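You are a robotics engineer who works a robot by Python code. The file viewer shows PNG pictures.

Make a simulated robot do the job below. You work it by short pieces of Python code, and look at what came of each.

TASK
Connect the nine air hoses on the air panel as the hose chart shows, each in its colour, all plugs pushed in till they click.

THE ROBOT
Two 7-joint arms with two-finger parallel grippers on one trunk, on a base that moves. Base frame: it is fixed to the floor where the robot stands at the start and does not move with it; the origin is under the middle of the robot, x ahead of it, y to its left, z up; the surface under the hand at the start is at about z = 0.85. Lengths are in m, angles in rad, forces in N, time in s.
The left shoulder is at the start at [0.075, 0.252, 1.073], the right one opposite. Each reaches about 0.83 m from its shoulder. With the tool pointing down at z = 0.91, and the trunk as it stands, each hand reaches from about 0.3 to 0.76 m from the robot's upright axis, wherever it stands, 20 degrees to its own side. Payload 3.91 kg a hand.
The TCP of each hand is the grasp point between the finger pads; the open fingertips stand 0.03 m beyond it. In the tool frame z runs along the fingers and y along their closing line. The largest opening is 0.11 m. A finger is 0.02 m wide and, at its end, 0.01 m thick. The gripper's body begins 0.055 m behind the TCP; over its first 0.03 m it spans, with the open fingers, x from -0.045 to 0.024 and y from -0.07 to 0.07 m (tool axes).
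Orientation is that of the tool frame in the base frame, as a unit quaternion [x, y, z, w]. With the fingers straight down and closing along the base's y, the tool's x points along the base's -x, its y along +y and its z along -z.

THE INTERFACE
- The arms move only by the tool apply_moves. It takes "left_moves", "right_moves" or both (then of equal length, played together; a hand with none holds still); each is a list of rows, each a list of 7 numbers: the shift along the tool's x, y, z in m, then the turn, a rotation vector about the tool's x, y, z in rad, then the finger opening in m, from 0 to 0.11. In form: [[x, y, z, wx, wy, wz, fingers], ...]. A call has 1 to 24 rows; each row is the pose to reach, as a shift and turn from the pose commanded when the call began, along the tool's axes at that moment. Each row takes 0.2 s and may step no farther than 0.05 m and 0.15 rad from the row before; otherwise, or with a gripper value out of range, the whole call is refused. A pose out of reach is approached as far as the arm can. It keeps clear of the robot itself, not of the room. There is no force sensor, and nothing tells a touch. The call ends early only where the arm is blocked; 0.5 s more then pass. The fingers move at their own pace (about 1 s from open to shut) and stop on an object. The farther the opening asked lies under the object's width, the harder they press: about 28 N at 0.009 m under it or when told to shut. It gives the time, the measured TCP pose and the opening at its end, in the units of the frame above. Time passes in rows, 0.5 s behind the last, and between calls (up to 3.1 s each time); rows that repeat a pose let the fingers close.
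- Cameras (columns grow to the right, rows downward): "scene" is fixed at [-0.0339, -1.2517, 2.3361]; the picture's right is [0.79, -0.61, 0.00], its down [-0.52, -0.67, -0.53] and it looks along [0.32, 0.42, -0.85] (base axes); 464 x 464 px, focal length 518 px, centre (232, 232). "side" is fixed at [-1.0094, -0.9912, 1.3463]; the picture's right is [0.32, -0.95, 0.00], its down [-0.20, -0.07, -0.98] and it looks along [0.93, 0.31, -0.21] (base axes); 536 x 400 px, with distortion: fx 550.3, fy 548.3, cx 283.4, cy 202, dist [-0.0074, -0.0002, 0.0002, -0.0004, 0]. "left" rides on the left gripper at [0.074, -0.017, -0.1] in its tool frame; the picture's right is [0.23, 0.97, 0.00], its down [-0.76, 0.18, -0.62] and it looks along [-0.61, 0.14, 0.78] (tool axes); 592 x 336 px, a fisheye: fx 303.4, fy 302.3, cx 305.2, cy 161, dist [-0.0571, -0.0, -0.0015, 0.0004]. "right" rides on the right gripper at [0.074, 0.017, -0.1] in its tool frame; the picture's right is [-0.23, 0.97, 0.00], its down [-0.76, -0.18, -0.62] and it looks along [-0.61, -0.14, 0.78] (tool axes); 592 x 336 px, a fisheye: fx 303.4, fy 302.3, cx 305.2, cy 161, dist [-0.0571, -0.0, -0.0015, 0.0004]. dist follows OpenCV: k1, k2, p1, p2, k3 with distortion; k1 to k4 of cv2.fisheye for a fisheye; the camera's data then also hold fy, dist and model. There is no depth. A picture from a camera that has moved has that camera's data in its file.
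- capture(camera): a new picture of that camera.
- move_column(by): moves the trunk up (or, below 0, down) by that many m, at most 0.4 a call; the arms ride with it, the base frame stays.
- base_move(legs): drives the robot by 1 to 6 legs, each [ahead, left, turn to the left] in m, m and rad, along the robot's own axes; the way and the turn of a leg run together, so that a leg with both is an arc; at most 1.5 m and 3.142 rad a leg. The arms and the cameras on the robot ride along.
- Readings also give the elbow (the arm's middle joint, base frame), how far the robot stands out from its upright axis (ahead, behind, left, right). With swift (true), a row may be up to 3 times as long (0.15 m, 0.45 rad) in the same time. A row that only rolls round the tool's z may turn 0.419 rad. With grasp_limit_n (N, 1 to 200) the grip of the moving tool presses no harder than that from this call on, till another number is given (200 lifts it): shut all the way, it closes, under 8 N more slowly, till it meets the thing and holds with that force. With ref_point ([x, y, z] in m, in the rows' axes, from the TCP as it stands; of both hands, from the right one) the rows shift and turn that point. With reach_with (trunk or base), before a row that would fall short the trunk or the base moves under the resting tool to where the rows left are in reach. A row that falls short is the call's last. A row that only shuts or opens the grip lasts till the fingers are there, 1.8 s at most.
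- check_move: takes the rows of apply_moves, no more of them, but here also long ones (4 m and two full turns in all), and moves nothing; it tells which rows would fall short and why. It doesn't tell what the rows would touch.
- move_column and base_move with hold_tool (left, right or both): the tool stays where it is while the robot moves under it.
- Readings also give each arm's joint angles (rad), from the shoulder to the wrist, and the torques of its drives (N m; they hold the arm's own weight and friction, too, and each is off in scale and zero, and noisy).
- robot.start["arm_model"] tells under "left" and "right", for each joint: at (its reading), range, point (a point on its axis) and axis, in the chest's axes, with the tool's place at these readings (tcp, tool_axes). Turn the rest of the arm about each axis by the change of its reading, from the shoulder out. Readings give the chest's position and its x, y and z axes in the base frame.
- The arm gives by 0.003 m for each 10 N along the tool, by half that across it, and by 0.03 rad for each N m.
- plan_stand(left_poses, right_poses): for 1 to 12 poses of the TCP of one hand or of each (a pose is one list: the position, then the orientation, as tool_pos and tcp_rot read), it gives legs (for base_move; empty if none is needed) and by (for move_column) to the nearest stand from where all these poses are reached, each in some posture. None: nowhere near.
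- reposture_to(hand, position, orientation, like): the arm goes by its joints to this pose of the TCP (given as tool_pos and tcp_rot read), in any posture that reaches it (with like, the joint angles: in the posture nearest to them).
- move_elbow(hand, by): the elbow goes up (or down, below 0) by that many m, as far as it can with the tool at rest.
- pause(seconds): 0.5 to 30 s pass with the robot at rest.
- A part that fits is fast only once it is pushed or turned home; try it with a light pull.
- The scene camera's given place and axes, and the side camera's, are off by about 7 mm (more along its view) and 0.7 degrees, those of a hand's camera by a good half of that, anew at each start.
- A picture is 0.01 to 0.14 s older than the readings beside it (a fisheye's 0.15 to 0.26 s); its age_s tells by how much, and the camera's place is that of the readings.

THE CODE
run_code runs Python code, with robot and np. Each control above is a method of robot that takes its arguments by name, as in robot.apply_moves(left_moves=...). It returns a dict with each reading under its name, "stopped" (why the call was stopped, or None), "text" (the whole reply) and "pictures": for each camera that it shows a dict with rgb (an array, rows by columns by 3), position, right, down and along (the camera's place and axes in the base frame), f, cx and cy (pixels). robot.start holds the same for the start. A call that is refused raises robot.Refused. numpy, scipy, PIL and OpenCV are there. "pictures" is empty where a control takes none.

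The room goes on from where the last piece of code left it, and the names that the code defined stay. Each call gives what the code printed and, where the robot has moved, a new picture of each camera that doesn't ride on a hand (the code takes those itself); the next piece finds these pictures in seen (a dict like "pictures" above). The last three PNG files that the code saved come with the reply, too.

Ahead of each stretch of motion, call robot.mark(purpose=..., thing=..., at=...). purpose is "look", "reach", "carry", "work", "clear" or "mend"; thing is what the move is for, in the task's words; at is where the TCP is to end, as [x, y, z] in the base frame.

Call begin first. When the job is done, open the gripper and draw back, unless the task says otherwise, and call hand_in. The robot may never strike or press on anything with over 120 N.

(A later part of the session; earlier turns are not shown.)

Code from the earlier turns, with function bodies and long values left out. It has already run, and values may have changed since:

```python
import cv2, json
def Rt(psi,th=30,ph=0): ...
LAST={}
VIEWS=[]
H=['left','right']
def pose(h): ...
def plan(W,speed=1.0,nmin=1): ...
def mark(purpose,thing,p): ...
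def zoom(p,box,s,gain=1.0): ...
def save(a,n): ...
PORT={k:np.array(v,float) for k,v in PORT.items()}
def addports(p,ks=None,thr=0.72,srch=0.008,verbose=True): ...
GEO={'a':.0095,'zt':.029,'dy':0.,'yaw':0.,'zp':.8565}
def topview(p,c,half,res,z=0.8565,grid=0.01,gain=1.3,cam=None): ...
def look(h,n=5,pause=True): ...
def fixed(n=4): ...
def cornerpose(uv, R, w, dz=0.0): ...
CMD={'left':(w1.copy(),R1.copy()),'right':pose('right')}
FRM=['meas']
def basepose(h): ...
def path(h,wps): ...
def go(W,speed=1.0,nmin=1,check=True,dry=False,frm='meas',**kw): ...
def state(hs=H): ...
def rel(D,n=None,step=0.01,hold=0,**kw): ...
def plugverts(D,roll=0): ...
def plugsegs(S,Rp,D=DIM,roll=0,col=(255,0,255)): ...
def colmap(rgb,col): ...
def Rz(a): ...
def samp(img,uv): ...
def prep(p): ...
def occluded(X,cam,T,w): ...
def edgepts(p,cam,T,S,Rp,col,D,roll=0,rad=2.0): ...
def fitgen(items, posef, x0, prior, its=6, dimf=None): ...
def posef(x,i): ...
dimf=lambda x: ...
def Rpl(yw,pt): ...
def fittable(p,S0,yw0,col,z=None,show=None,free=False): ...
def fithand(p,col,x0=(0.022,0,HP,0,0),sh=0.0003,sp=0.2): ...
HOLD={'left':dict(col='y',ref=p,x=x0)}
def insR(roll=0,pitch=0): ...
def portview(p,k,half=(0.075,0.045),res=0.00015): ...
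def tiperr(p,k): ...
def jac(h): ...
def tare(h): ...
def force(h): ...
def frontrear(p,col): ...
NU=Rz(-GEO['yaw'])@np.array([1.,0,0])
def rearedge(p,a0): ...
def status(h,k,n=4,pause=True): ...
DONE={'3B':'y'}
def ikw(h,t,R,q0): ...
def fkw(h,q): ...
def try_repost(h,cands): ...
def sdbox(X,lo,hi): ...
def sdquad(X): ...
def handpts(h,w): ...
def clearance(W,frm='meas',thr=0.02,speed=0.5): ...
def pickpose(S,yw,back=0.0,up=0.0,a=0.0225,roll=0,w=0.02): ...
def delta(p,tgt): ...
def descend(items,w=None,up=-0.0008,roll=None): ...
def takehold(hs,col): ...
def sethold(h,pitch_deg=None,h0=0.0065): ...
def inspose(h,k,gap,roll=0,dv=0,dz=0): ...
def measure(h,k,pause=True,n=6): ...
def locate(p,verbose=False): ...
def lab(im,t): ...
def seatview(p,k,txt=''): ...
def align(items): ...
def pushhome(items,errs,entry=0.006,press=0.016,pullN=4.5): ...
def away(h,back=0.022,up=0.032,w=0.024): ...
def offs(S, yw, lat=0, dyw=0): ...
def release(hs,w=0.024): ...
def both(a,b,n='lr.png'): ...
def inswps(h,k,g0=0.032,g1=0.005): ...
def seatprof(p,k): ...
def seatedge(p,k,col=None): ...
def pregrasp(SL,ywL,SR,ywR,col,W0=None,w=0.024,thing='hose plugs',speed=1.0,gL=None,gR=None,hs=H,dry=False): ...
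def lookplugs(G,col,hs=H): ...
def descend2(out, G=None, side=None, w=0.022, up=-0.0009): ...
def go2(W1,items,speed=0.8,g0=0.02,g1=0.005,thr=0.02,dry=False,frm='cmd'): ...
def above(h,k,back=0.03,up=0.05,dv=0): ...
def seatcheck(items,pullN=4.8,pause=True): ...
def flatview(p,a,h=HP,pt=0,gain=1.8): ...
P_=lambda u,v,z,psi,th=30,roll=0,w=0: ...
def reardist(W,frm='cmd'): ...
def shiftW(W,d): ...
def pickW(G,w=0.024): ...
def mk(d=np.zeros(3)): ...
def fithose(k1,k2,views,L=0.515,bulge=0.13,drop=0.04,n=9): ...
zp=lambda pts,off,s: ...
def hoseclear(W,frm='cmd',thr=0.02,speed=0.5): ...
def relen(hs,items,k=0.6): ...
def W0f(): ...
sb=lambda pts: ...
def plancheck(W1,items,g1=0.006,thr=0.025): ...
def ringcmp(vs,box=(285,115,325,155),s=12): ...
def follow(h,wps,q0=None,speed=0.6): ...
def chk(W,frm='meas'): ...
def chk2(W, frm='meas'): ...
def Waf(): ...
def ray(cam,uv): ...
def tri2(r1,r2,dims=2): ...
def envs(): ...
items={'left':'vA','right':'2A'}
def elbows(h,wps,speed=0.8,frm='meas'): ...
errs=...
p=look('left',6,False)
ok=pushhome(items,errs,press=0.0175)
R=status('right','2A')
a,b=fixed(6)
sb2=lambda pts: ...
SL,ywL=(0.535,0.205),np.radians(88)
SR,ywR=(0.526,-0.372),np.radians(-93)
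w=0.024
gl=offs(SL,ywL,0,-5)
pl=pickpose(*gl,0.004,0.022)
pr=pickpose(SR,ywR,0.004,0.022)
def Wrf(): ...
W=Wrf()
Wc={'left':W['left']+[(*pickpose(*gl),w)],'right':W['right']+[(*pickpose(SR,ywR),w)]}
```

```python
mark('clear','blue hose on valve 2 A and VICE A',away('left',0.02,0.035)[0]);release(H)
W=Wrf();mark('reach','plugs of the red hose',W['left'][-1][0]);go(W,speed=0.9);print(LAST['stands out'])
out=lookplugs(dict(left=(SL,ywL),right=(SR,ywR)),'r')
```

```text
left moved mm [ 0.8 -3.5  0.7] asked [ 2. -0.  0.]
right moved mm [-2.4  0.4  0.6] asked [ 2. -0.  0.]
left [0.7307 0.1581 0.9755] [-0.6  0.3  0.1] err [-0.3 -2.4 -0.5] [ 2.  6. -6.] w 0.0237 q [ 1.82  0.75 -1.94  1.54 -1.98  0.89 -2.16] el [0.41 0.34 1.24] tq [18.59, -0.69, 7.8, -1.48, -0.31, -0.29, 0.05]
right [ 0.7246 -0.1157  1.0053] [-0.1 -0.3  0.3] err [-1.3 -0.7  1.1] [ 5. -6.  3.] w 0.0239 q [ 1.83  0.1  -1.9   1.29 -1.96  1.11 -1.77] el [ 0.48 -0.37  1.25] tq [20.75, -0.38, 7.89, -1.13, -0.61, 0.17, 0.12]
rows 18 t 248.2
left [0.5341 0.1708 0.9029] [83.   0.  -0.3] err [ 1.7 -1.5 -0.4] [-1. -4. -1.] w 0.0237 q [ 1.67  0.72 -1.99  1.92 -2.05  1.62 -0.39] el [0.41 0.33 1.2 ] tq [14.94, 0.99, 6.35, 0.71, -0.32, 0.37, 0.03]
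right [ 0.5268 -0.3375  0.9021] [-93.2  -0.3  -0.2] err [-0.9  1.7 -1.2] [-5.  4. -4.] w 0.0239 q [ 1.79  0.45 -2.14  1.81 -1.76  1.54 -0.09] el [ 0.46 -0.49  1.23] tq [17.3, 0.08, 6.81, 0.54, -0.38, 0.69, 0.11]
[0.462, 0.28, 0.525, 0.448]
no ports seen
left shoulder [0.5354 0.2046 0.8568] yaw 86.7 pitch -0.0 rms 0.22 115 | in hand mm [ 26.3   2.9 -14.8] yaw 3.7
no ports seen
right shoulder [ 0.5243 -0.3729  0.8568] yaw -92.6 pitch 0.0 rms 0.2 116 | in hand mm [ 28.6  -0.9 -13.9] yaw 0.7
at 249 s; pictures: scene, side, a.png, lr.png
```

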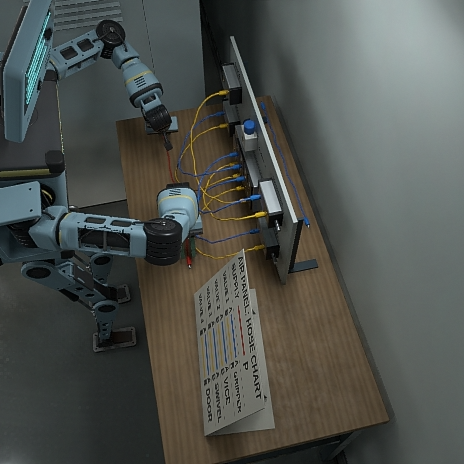

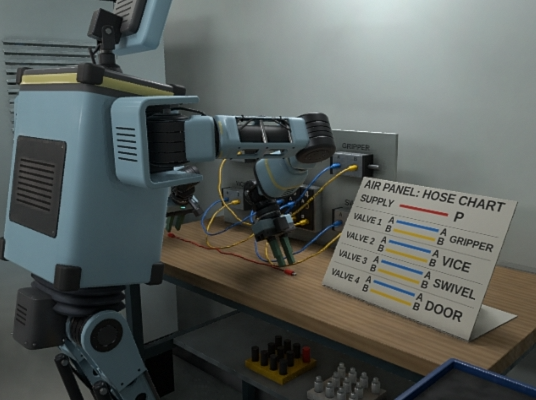

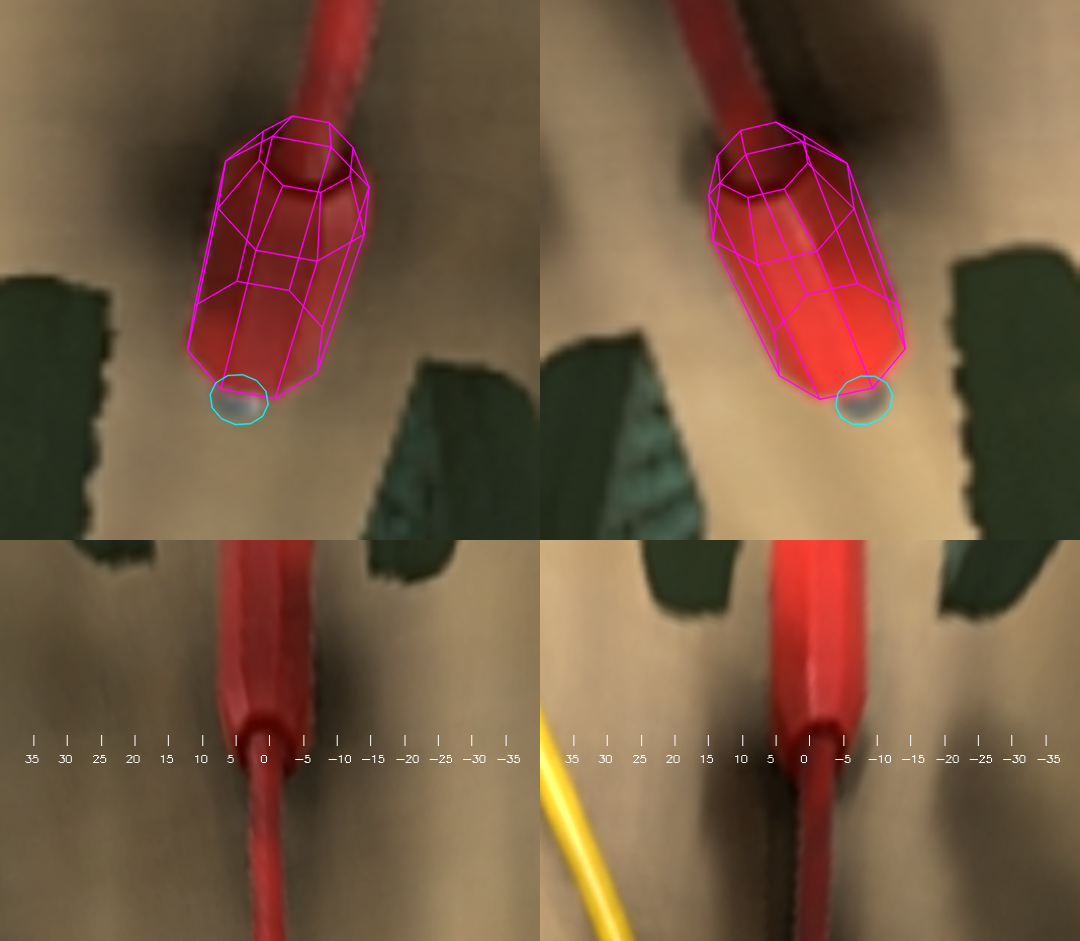

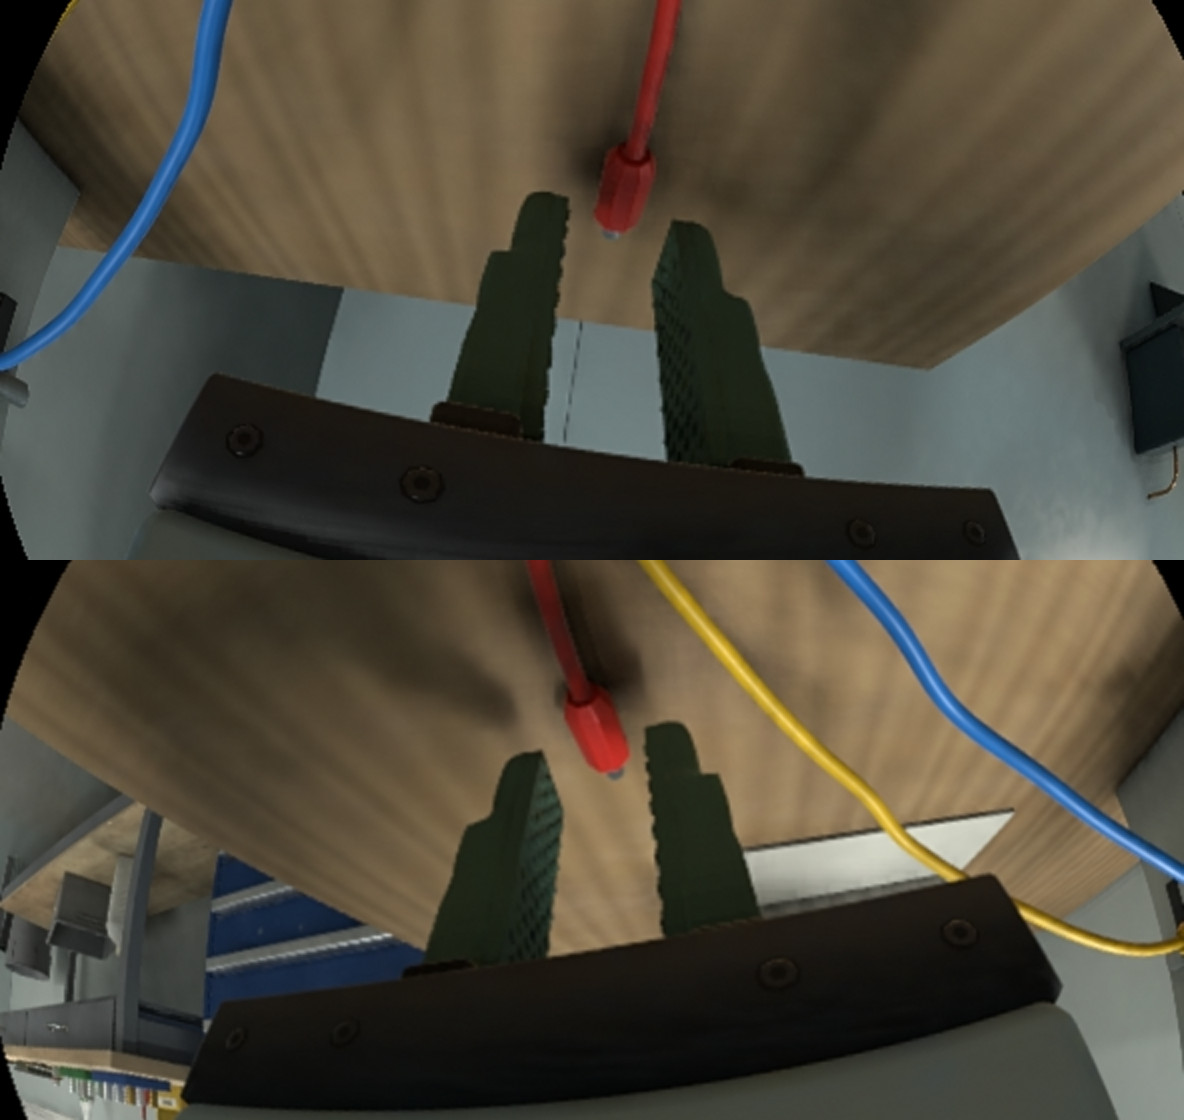

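```python
descend2(out);ps=takehold(H,'r');save(np.hstack([flatview(HOLD[h]['ref'],HOLD[h]['af0']) for h in H]),'a.png')
a,b=fixed(6);save(np.hstack([zoom(a,(150,80,290,280),5,1.3),cv2.resize(zoom(b,(160,120,350,310),5,1.4),(1000,1000))]),'sc.png')
```

```text
rows 3 t 249.5
left [0.5329 0.1753 0.8815] [86.9 -0.1  0.1] err [-0.8 -0.6  1.1] [2. 2. 4.] w 0.0216 q [ 1.62  0.7  -1.99  1.85 -2.05  1.6  -0.35] el [0.41 0.33 1.19] tq [14.1, -0.22, 5.82, 0.16, -0.27, -0.19, 0.07]
right [ 0.5256 -0.3443  0.8836] [-92.5   0.3  -0.1] err [-0.1 -0.1  3.2] [6. 1. 2.] w 0.0217 q [ 1.76  0.46 -2.17  1.81 -1.8   1.51 -0.1 ] el [ 0.46 -0.5   1.22] tq [17.39, -0.65, 6.81, 0.03, -0.34, 0.71, 0.19]
left pushes with N [ 1.5  0.1 -5.6]
right pushes with N [ 0.4 -0.  -1.4]
grip {'left': 0.012, 'right': 0.0119} None
left pushes with N [-0.   0.2 -3.8]
left in hand: shoulder mm [21.83  0.04  6.81] yaw,pitch [-0.5  1.1] +- [0.55 0.19 0.28] [0.6 0.7] tip [33.83 -0.06  7.03] rms 0.25 75
   corner z 0.8497 front,rear 22.91 -5.35 len 28.26 pitch deg -1.7
right pushes with N [-0.5  0.2 -1. ]
right in hand: shoulder mm [19.73  0.28  6.43] yaw,pitch [ 0.1 -0. ] +- [0.47 0.14 0.26] [0.4 0.6] tip [31.73  0.3   6.43] rms 0.19 78
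   corner z 0.8516 front,rear 19.86 -7.98 len 27.84 pitch deg -2.1
at 251 s; pictures: scene, side, a.png, sc.png
```

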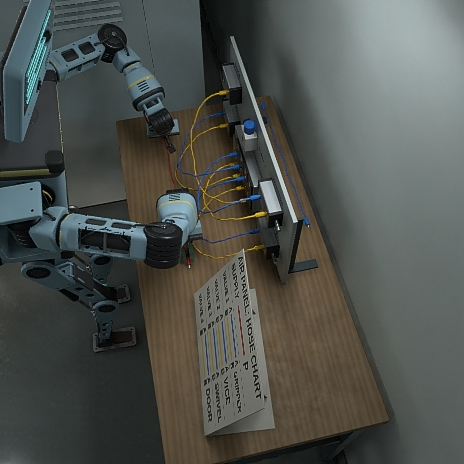

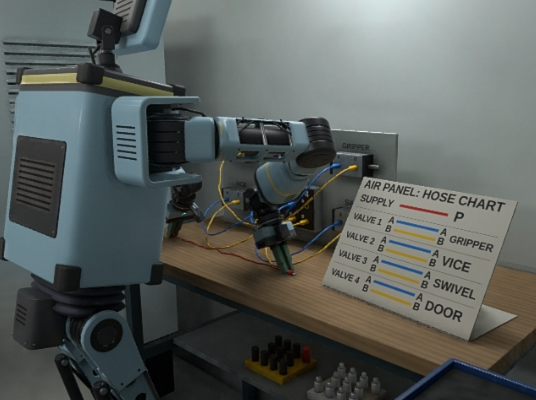

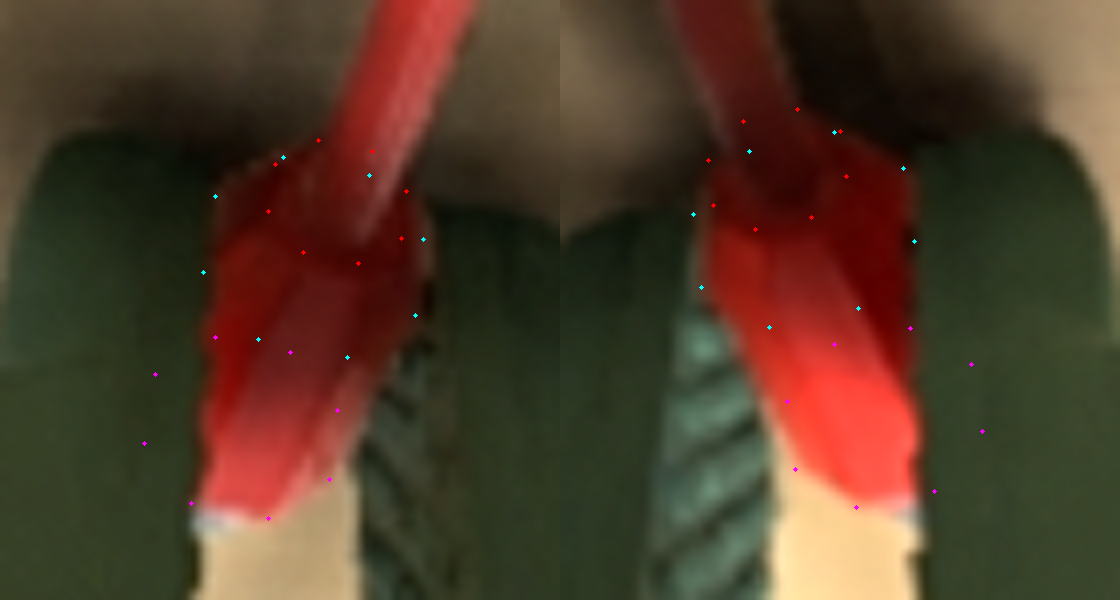

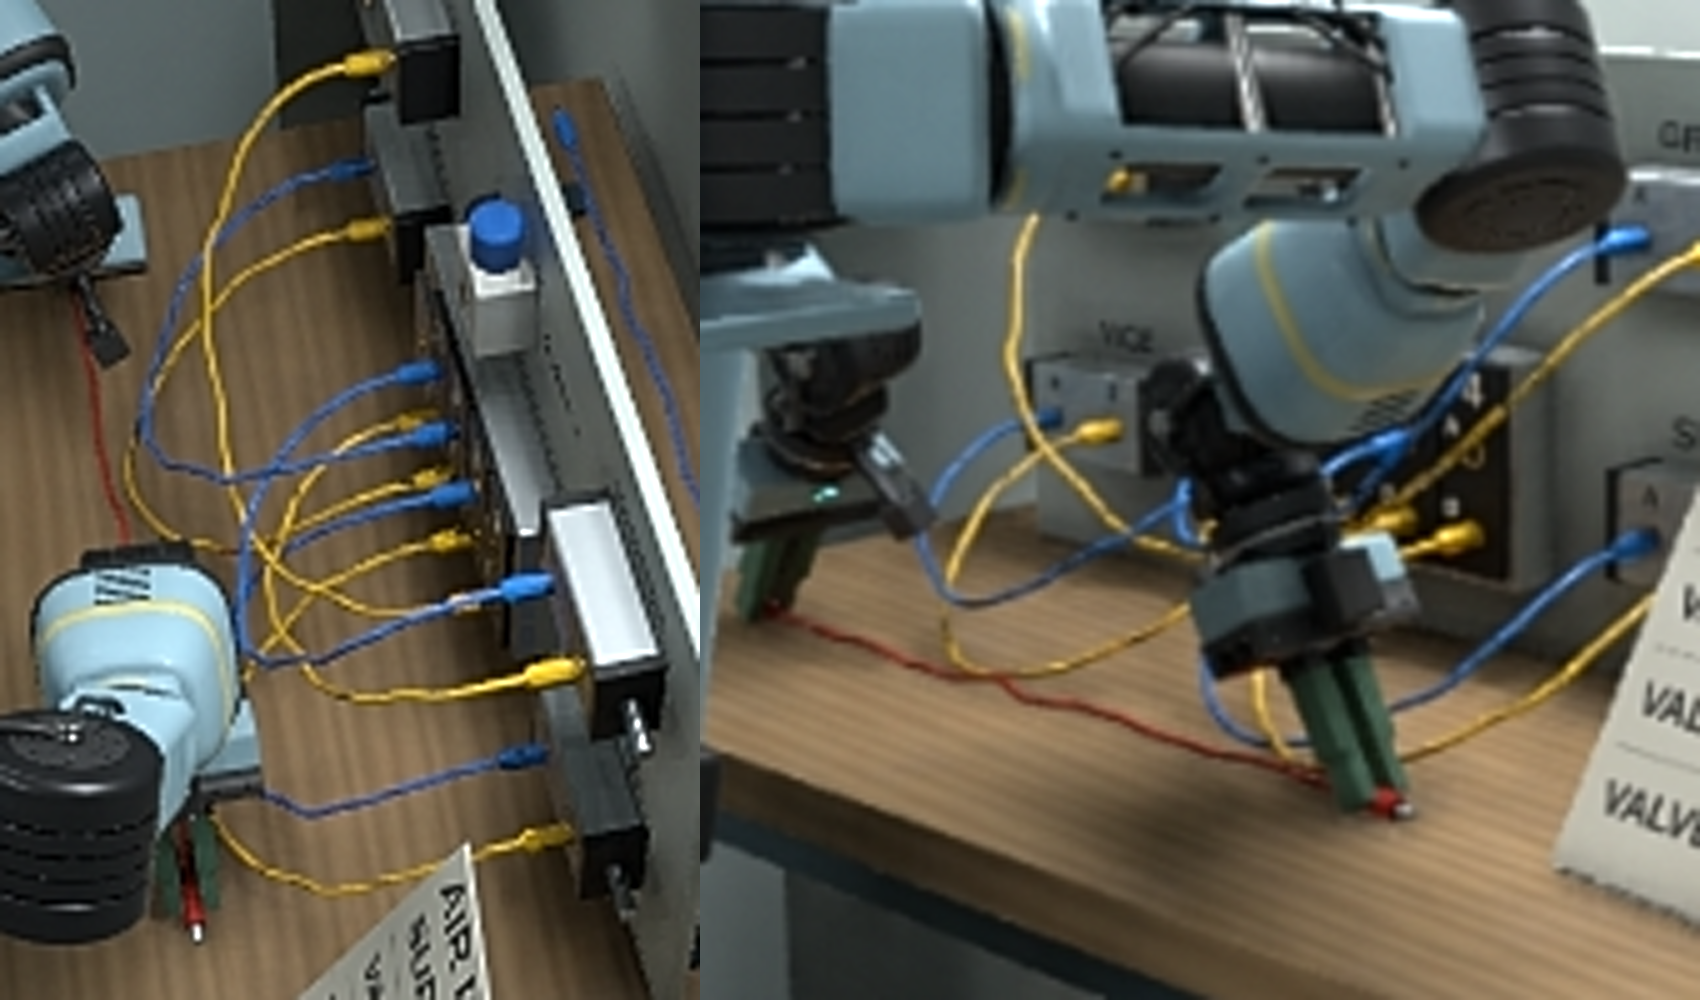

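```python
sethold('left',0,0.0065);sethold('right',0,0.0048)
def handgap(W,frm='cmd',speed=0.5):
    FRM[0]=frm;pas,S,n=plan(W,speed);q={h:np.array(LAST[h+'_joint angles']) for h in H};o=[]
    for i in range(n):
        X={}
        for h in H:
            t,R=(S[h][0][i],S[h][1][i]) if h in S else pose(h);q[h],e=ikw(h,t,R,q[h]);pts=fkw(h,q[h])[2];Pp,rad,nm=handpts(h,0.02)
            arm=np.linspace(pts[5],pts[3],8);X[h]=(np.vstack([Pp@R.T+t,arm]),np.r_[rad,np.full(8,.065)])
        d=np.linalg.norm(X['left'][0][:,None]-X['right'][0][None],axis=-1)-X['left'][1][:,None]-X['right'][1][None];o.append(d.min())
    return round(min(o),3),int(np.argmin(o)),n
tS,RS=inspose('right','S',0.03);wait=(tS+[0,-0.07,0.0],RS,0)
W={'left':[P_(0.52,0.162,0.915,86),P_(0.475,0.09,1.07,55),P_(0.585,0.0,1.135,14),above('left','P',0.008,0.06)]+inswps('left','P',0.018,0.006),
   'right':[P_(0.51,-0.332,0.915,-91),P_(0.475,-0.29,1.08,-58),P_(0.56,-0.25,1.16,-22),(wait[0]+[-0.045,-0.015,0.012],Rt(-5),0),(wait[0]+[-0.012,-0.003,0.002],RS,0),wait]}
Wc={'left':W['left']+[(*inspose('left','P',-0.013),0)],'right':W['right']+[wait]}
print(reardist(W),handgap(Wc));hoseclear(Wc);clearance(Wc,frm='cmd',thr=0.03);print(chk(Wc,'cmd'),elbows('left',W['left']).max())
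print('both in at once',handgap({'left':Wc['left'],'right':W['right']+[(*inspose('right','S',-0.013),0)]}))
```

```text
left a 22.7 tip h 6.5 pitch 0.0
right a 23.4 tip h 4.8 pitch 0.0
[0.506 0.492 0.477 0.46  0.443 0.424 0.405 0.385 0.365 0.343 0.321 0.299 0.28  0.263 0.25  0.24  0.233 0.233 0.236 0.243 0.254 0.256 0.252] (np.float64(0.059), 21, 39)
left hoses: {('4B', 'cam'): (-0.014, '38/39'), ('4B', 'body'): (-0.0, '35/39'), ('4B', 'wrist'): (0.008, '36/39')}
right hoses: {('1A', 'cam'): (0.019, '1/39'), ('1A', 'body'): (0.015, '1/39')}
left clear: {'valve': (0.003, 'finger', '39/39'), 'plug1A': (0.026, 'finger', '39/39')} end q [ 1.73  0.39 -1.82  1.45 -2.1   1.08 -1.89] el [0.46 0.23 1.22]
right clear: {} end q [ 2.11  0.38 -1.81  1.64 -1.78  1.29 -1.82] el [ 0.46 -0.47  1.34]
every row is in reach 0.333
both in at once (np.float64(0.021), 44, 45)
at 251 s; pictures: scene, side
```

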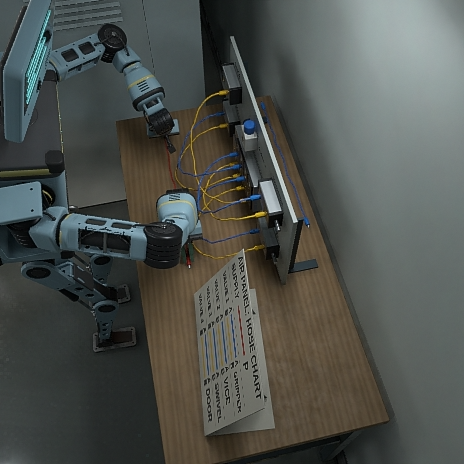

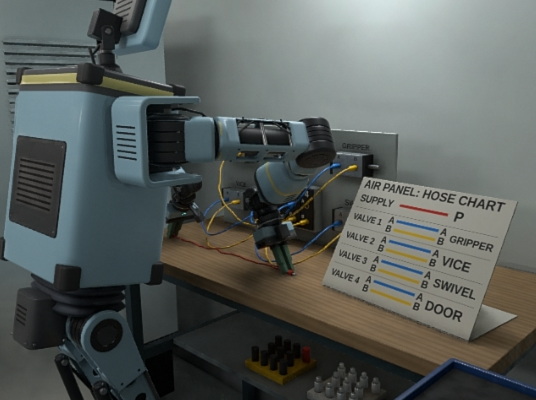

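```python
mark('carry','red hose plugs to port P and SUPPLY',W['left'][-1][0]);go(W,speed=0.82,frm='cmd')
items={'left':'P'};errs,ps=align(items);q=look('right',6,False);addports(q,thr=0.8,srch=0.005);print(frontrear(q,'r'),LAST['right_width'],frontrear(ps['left'],'r'))
save(np.vstack([portview(ps['left'],'P',(0.075,0.035),0.00015),portview(q,'S',(0.075,0.035),0.00015)]),'a.png');both(ps['left'],q)
```

```text
rows 23 t 255.8
left [ 0.7108 -0.0079  0.9736] [-0.1  0.2  0. ] err [-0.3  3.3 -0.2] [1. 4. 2.] w 0.0119 q [ 1.78  0.41 -1.9   1.54 -2.09  1.06 -1.81] el [0.46 0.24 1.24] tq [19.78, 0.13, 8.04, -0.83, -0.57, -0.02, 0.2]
right [ 0.6849 -0.1923  1.1504] [-0.4 -0.   0.1] err [-0.9  0.6  3. ] [ 3. -0. -2.] w 0.0119 q [ 2.1   0.38 -1.79  1.64 -1.78  1.3  -1.82] el [ 0.45 -0.47  1.34] tq [19.78, 0.58, 8.47, -2.06, -0.78, 0.08, 0.16]
169 left 
no ports seen
   w 0.0119 front/rear change mm 0.89 0.2
left P tip rel. port mm [-5.68  3.76 -0.55] axis yaw,pitch [ 0.1 -0.2]
170 right S:-0.7,0.2(0.98)
(np.float64(0.020550072228034594), np.float64(-0.007906701285828018)) 0.0119 (np.float64(0.023798053022411454), np.float64(-0.005154229450801705))
at 256 s; pictures: scene, side, a.png, lr.png
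```

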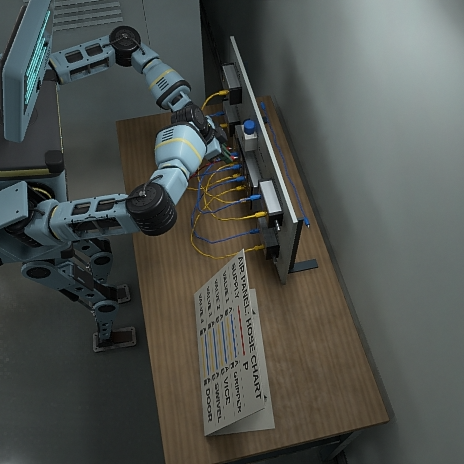

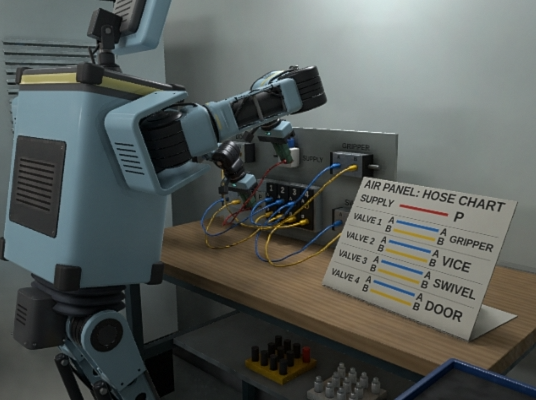

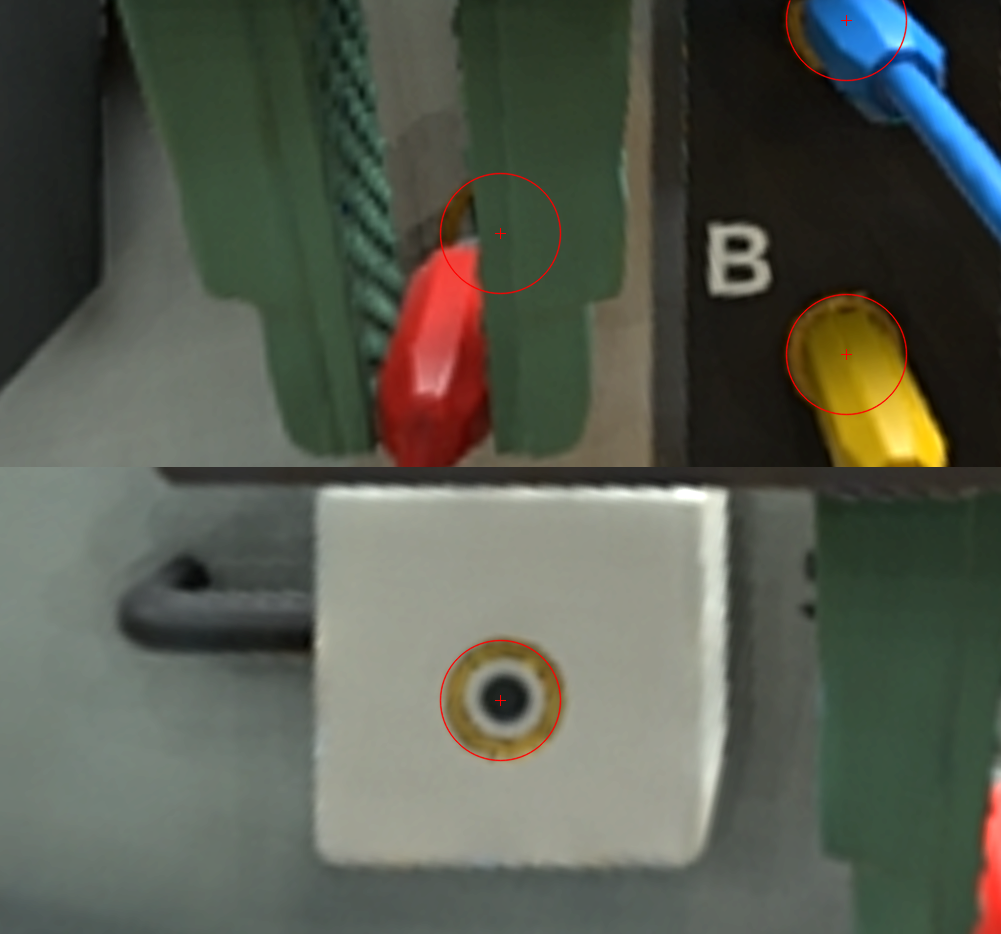

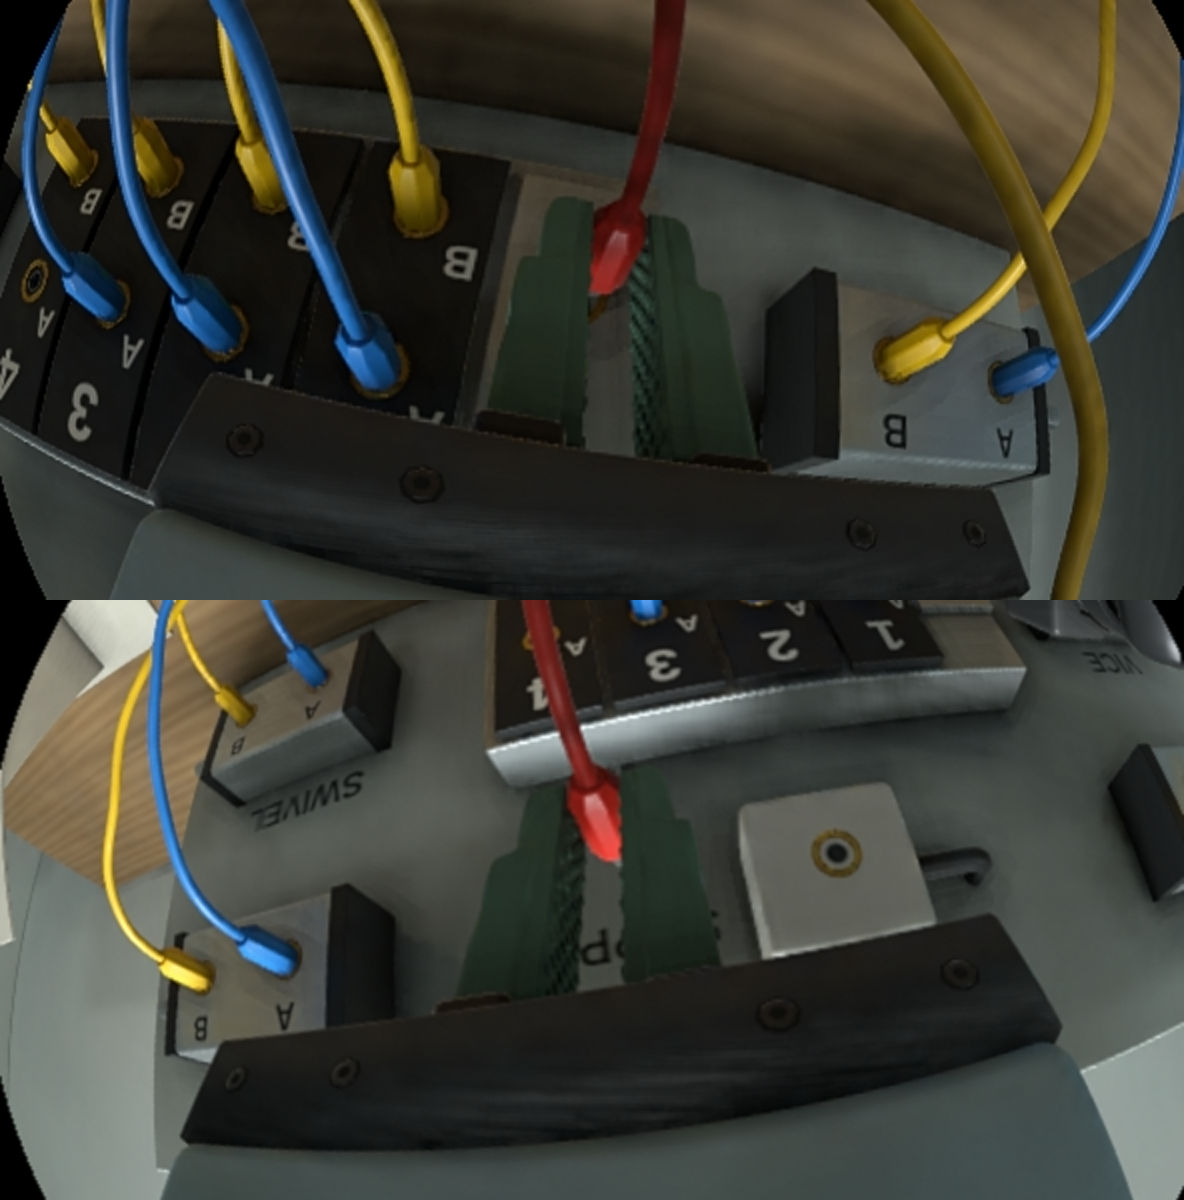

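```python
Rn=Rz(-GEO['yaw'])
def realign(items,errs,gap=0.002):
    mark('work','push plug into port '+' and '.join(items.values()),pose(list(items)[0])[0]+NU*0.017)
    rel({h:(Rn@(np.array([-gap,0,0])-errs[h]*[1,.8,.8]),) for h in items},n=2);errs,ps=align(items)
    save(np.vstack([portview(ps[h],items[h],(0.068,0.03),0.0001) for h in items]),'a.png');return errs
HOLD['left']['af0']=0.0232;sethold('left',0,0.0065)
errs=realign(items,errs)
```

```text
left a 23.0 tip h 6.5 pitch 0.0
left moved mm [ 3.5 -4.  -0.3] asked [ 3.7 -3.   0.4]
left [ 0.7145 -0.0118  0.9732] [-0.1  0.2  0. ] err [-0.3  2.5 -1.1] [1. 4. 2.] w 0.0119 q [ 1.78  0.4  -1.9   1.52 -2.09  1.06 -1.82] el [0.46 0.23 1.23] tq [19.35, -0.19, 8.25, -1.47, -0.44, -0.07, 0.18]
171 left 
no ports seen
   w 0.0119 front/rear change mm 0.75 0.11
left P tip rel. port mm [-2.07 -0.25 -0.91] axis yaw,pitch [ 0.1 -0.2]
at 258 s; pictures: scene, side, a.png
```

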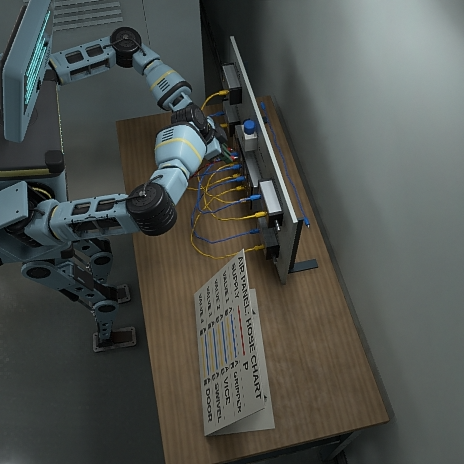

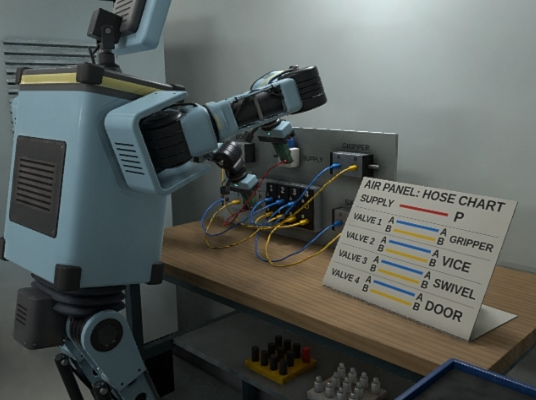

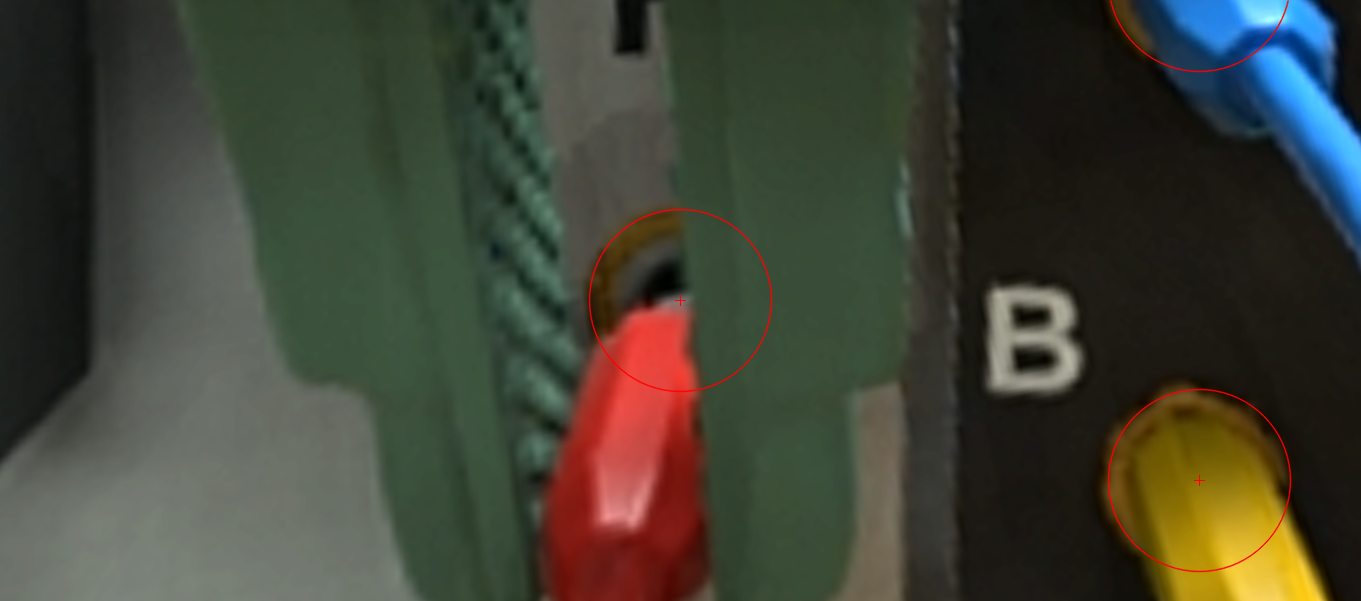

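```python
errs['left'][1]-=0.0004
ok=pushhome(items,errs,press=0.0165);print(ok,DONE)
```

```text
left moved mm [ 6.3 -0.4  1.2] asked [8.1 0.5 0.7]
left [ 0.7205 -0.012   0.9743] [-0.1  0.3  0.1] err [-2.3  1.8 -0.7] [2. 4. 3.] w 0.0119 q [ 1.78  0.39 -1.89  1.48 -2.06  1.06 -1.84] el [0.46 0.23 1.24] tq [20.54, -0.18, 8.63, -2.75, -0.99, -0.42, 0.07]
left pushes with N [ 4.  -1.  -0.1]
left depth about 4.2
left moved mm [ 9.5  1.1 -0.5] asked [16.5 -0.1  0. ]
left [ 0.7301 -0.0109  0.9738] [-0.   1.   0.3] err [-9.3  2.9 -1.2] [ 6. 17.  4.] w 0.0119 q [ 1.77  0.36 -1.88  1.42 -2.03  1.05 -1.9 ] el [0.46 0.22 1.23] tq [23.67, 0.3, 9.79, -5.44, -2.92, -2.06, 0.1]
left pushes with N [21.4 -4.  -3.9]
no ports seen
left P tip rel. port mm [12.09  0.32 -0.5 ] axis yaw,pitch [ 0.1 -1.1]
   slip in fingers mm -0.27
left moved mm [-2.6 -1.4 -0.7] asked [-12.5   0.1  -0. ]
left [ 0.7275 -0.0123  0.9731] [-0.1 -0.1  0.1] err [ 0.6  1.5 -1.9] [ 2. -2.  2.] w 0.0119 q [ 1.77  0.38 -1.89  1.46 -2.07  1.04 -1.86] el [0.47 0.23 1.23] tq [18.68, -1.08, 6.91, -0.01, 0.21, -0.17, 0.15]
left pushes with N [-3.2 -1.1 -1. ]
left pushes with N [-4.4 -0.2 -0.5]
no ports seen
left P tip rel. port mm [11.65 -0.25 -0.38] axis yaw,pitch [0.1 0.2]
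   slip in fingers mm -0.25
>> left P depth 11.14 10.92 edge 6.5 5.82 forces 21.4 -4.4
False {'3B': 'y', 'sB': 'y', '3A': 'b', 'sA': 'b', 'vB': 'y', '2B': 'y', '1B': 'y', 'gB': 'y', 'dB': 'y', '4B': 'y', '1A': 'b', 'gA': 'b', 'vA': 'b', '2A': 'b'}
at 261 s; pictures: scene, side, b.png
```

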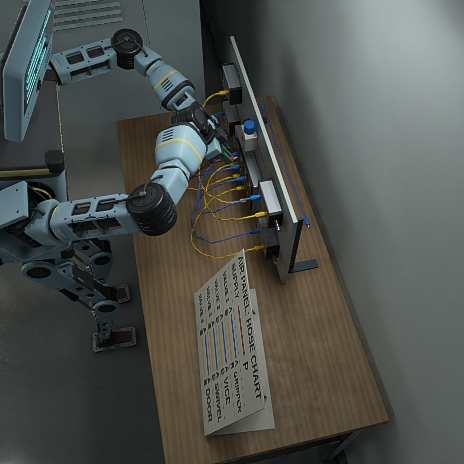

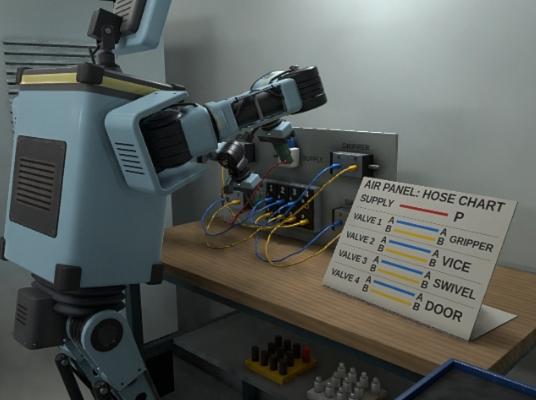

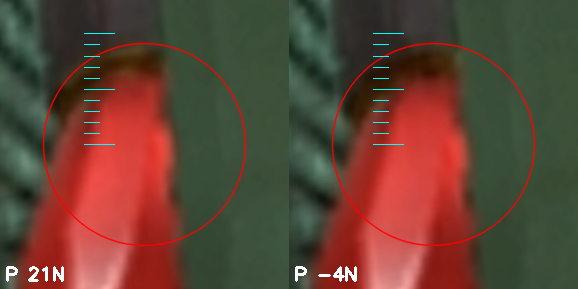

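```python
ls=[v for v in VIEWS if v['cam']=='left'];print([v['id'] for v in ls[-12:]]);byid={v['id']:v for v in VIEWS}
save(np.vstack([ringcmp(ls[-2:],(285,125,325,165)),ringcmp([byid[140],byid[142]],(285,125,325,165))]),'b.png')
```

```text
[153, 155, 157, 158, 160, 162, 165, 167, 169, 171, 172, 173]
at 261 s; pictures: b.png
```

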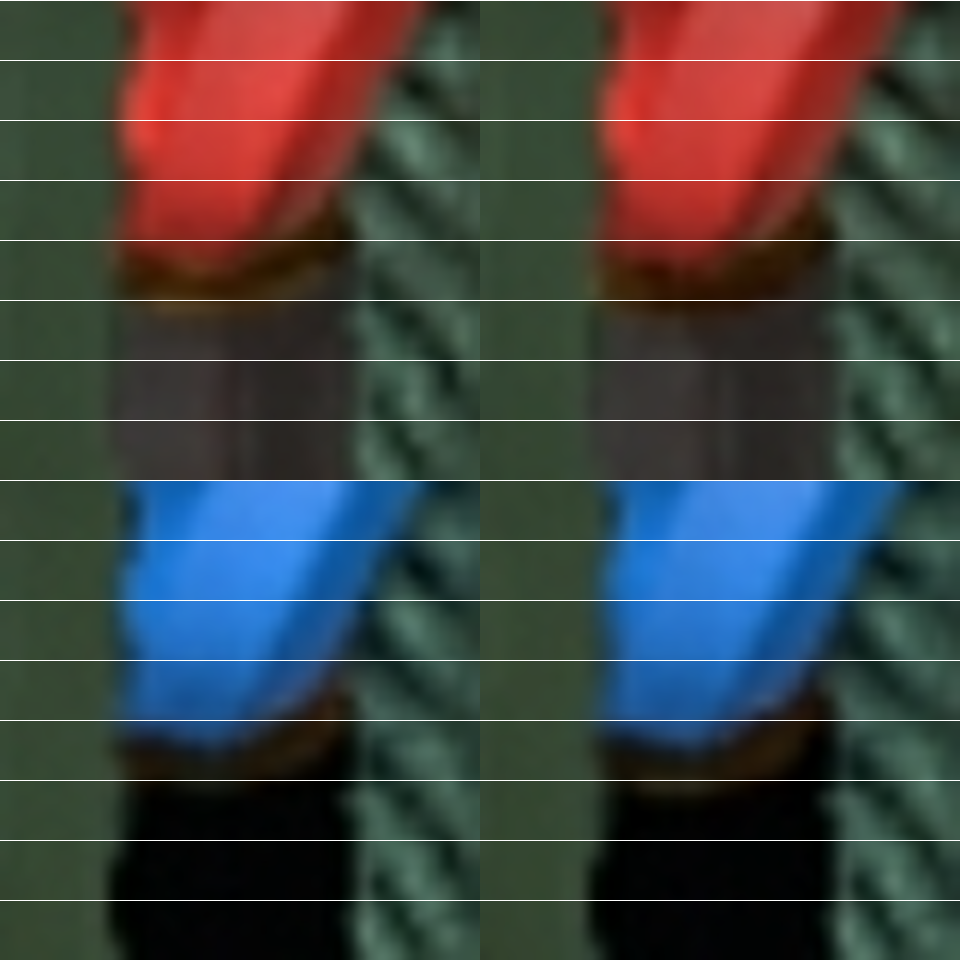

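```python
DONE['P']='r';PORT['S']=PORT['S']+np.array([0,-0.0005,0.0001]);HOLD['right']['af0']=0.0202;sethold('right',0,0.0048)
def Wsf():
    t0,R0=CMD['right'];tS,RS=inspose('right','S',0.025)
    return {'left':[away('left',0.02,0.035),P_(0.665,-0.005,1.10,0,w=0.024),P_(0.60,0.04,1.17,0,w=0.024),P_(0.56,0.13,1.16,0,w=0.03),P_(0.555,0.15,1.15,0,w=0.03)],
        'right':[(t0,R0,0),(t0,R0,0),(t0+[0,0.012,0],R0,0),(tS,RS,0),(*inspose('right','S',0.005),0)]}
W=Wsf();print(handgap(W),elbows('left',W['left']).max());hoseclear(W);clearance({'left':W['left']+[W['left'][-1]],'right':W['right']+[(*inspose('right','S',-0.013),0)]},frm='cmd',thr=0.03);t_=chk(W,'cmd');print(t_)
```

```text
right a 23.8 tip h 4.8 pitch 0.0
(np.float64(0.064), 8, 22) 0.417
left hoses: {('4B', 'cam'): (-0.004, '1/22'), ('4B', 'body'): (0.007, '3/22')}
right hoses: {}
left clear: {'valve': (0.012, 'finger', '1/23'), 'lockers': (0.005, 'arm', '23/23'), 'plug1A': (0.023, 'finger', '3/23'), 'plugP': (-0.0, 'finger', '1/23')} end q [ 2.17  1.12 -1.77  2.28 -1.82  1.37 -1.95] el [0.31 0.42 1.3 ]
right clear: {'supply': (0.005, 'finger', '23/23')} end q [ 2.05  0.14 -1.77  1.29 -1.75  1.28 -1.92] el [ 0.47 -0.39  1.33]
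every row is in reach
at 261 s; pictures: scene, side
```

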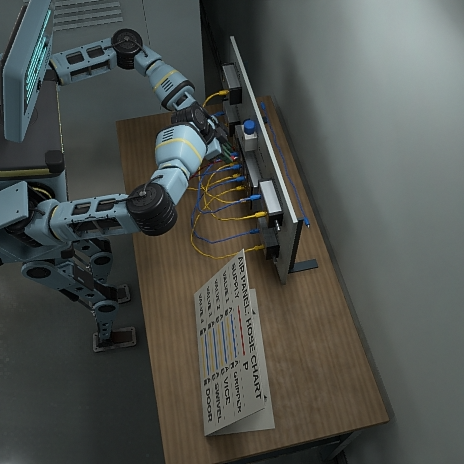

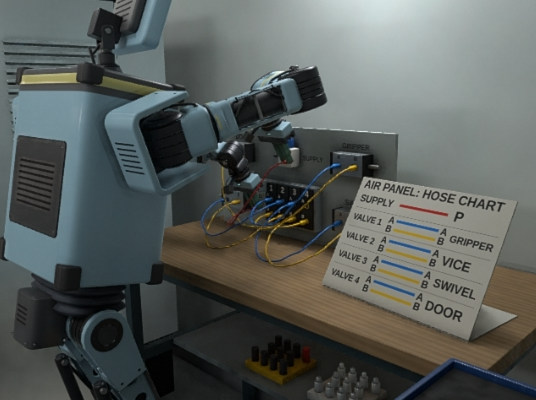

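```python
def Wsf():
    t0,R0=CMD['right'];tS,RS=inspose('right','S',0.025)
    return {'left':[away('left',0.02,0.035),P_(0.675,-0.005,1.10,0,w=0.024),P_(0.655,0.03,1.18,0,w=0.024),P_(0.665,0.12,1.20,0,w=0.03),P_(0.67,0.14,1.20,0,w=0.03)],
        'right':[(t0,R0,0),(t0,R0,0),(t0+[0,0.008,0],R0,0),(tS,RS,0),(*inspose('right','S',0.005),0)]}
W=Wsf();hg=handgap(W);em=elbows('left',W['left']).max();print(hg,em);hoseclear(W);clearance({'left':W['left']+[W['left'][-1]],'right':W['right']+[(*inspose('right','S',-0.013),0)]},frm='cmd',thr=0.04);t_=chk(W,'cmd');print(t_)
if hg[0]>0.04 and em<0.395 and 'short' not in t_:
    mark('clear','red plug in port P',away('left',0.02,0.035)[0]);release(('left',));W=Wsf()
    mark('carry','red hose plug to SUPPLY',W['right'][-1][0]);go(W,speed=0.7,frm='cmd')
    items={'right':'S'};errs,ps=align(items);save(portview(ps['right'],'S',(0.068,0.03),0.0001),'a.png');both(look('left',4,False),ps['right'])
```

```text
(np.float64(0.063), 8, 20) 0.366
left hoses: {('4B', 'cam'): (-0.004, '1/20'), ('4B', 'body'): (0.007, '3/20')}
right hoses: {}
left clear: {'valve': (0.012, 'finger', '1/21'), 'plug1B': (0.033, 'finger', '1/21'), 'plug1A': (0.022, 'finger', '3/21'), 'plugP': (0.0, 'finger', '1/21')} end q [ 2.16  0.87 -1.72  1.8  -1.71  1.34 -2.19] el [0.37 0.37 1.33]
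right clear: {'supply': (0.005, 'finger', '21/21')} end q [ 2.05  0.14 -1.77  1.29 -1.75  1.28 -1.92] el [ 0.47 -0.39  1.33]
every row is in reach
left moved mm [-0.4 -0.6  0.2] asked [ 2. -0.  0.]
left [ 0.727  -0.0129  0.9732] [-0.1  0.3  0.1] err [-1.9  0.9 -1.8] [2. 4. 3.] w 0.0237 q [ 1.77  0.37 -1.89  1.45 -2.06  1.05 -1.87] el [0.46 0.23 1.23] tq [19.74, -0.71, 7.83, -1.43, -0.29, -0.04, 0.01]
rows 14 t 265.6
left [0.6712 0.1391 1.2007] [ 0.1 -0.  -0.1] err [ 1.2 -0.9  0.7] [-1. -0.  1.] w 0.0299 q [ 2.17  0.86 -1.73  1.8  -1.71  1.34 -2.19] el [0.37 0.37 1.33] tq [15.9, -2.67, 7.93, -2.3, -0.4, -0.25, 0.17]
right [ 0.7099 -0.1254  1.1514] [-0.5  0.1  0.1] err [-0.6 -1.9  3.9] [ 3.  2. -4.] w 0.0119 q [ 2.08  0.16 -1.78  1.38 -1.75  1.3  -1.86] el [ 0.47 -0.39  1.34] tq [19.99, 1.69, 8.13, -2.11, -0.66, 0.06, 0.14]
174 right 4A:0.1,0.9(0.90)
pose corr [-0.2  0.1 -0.2  0.2  0.2 -0.1]
   w 0.0119 front/rear change mm 0.35 0.03
right S tip rel. port mm [-5.05 -1.71  2.54] axis yaw,pitch [-0.3 -0.1]
at 266 s; pictures: scene, side, a.png, lr.png
```

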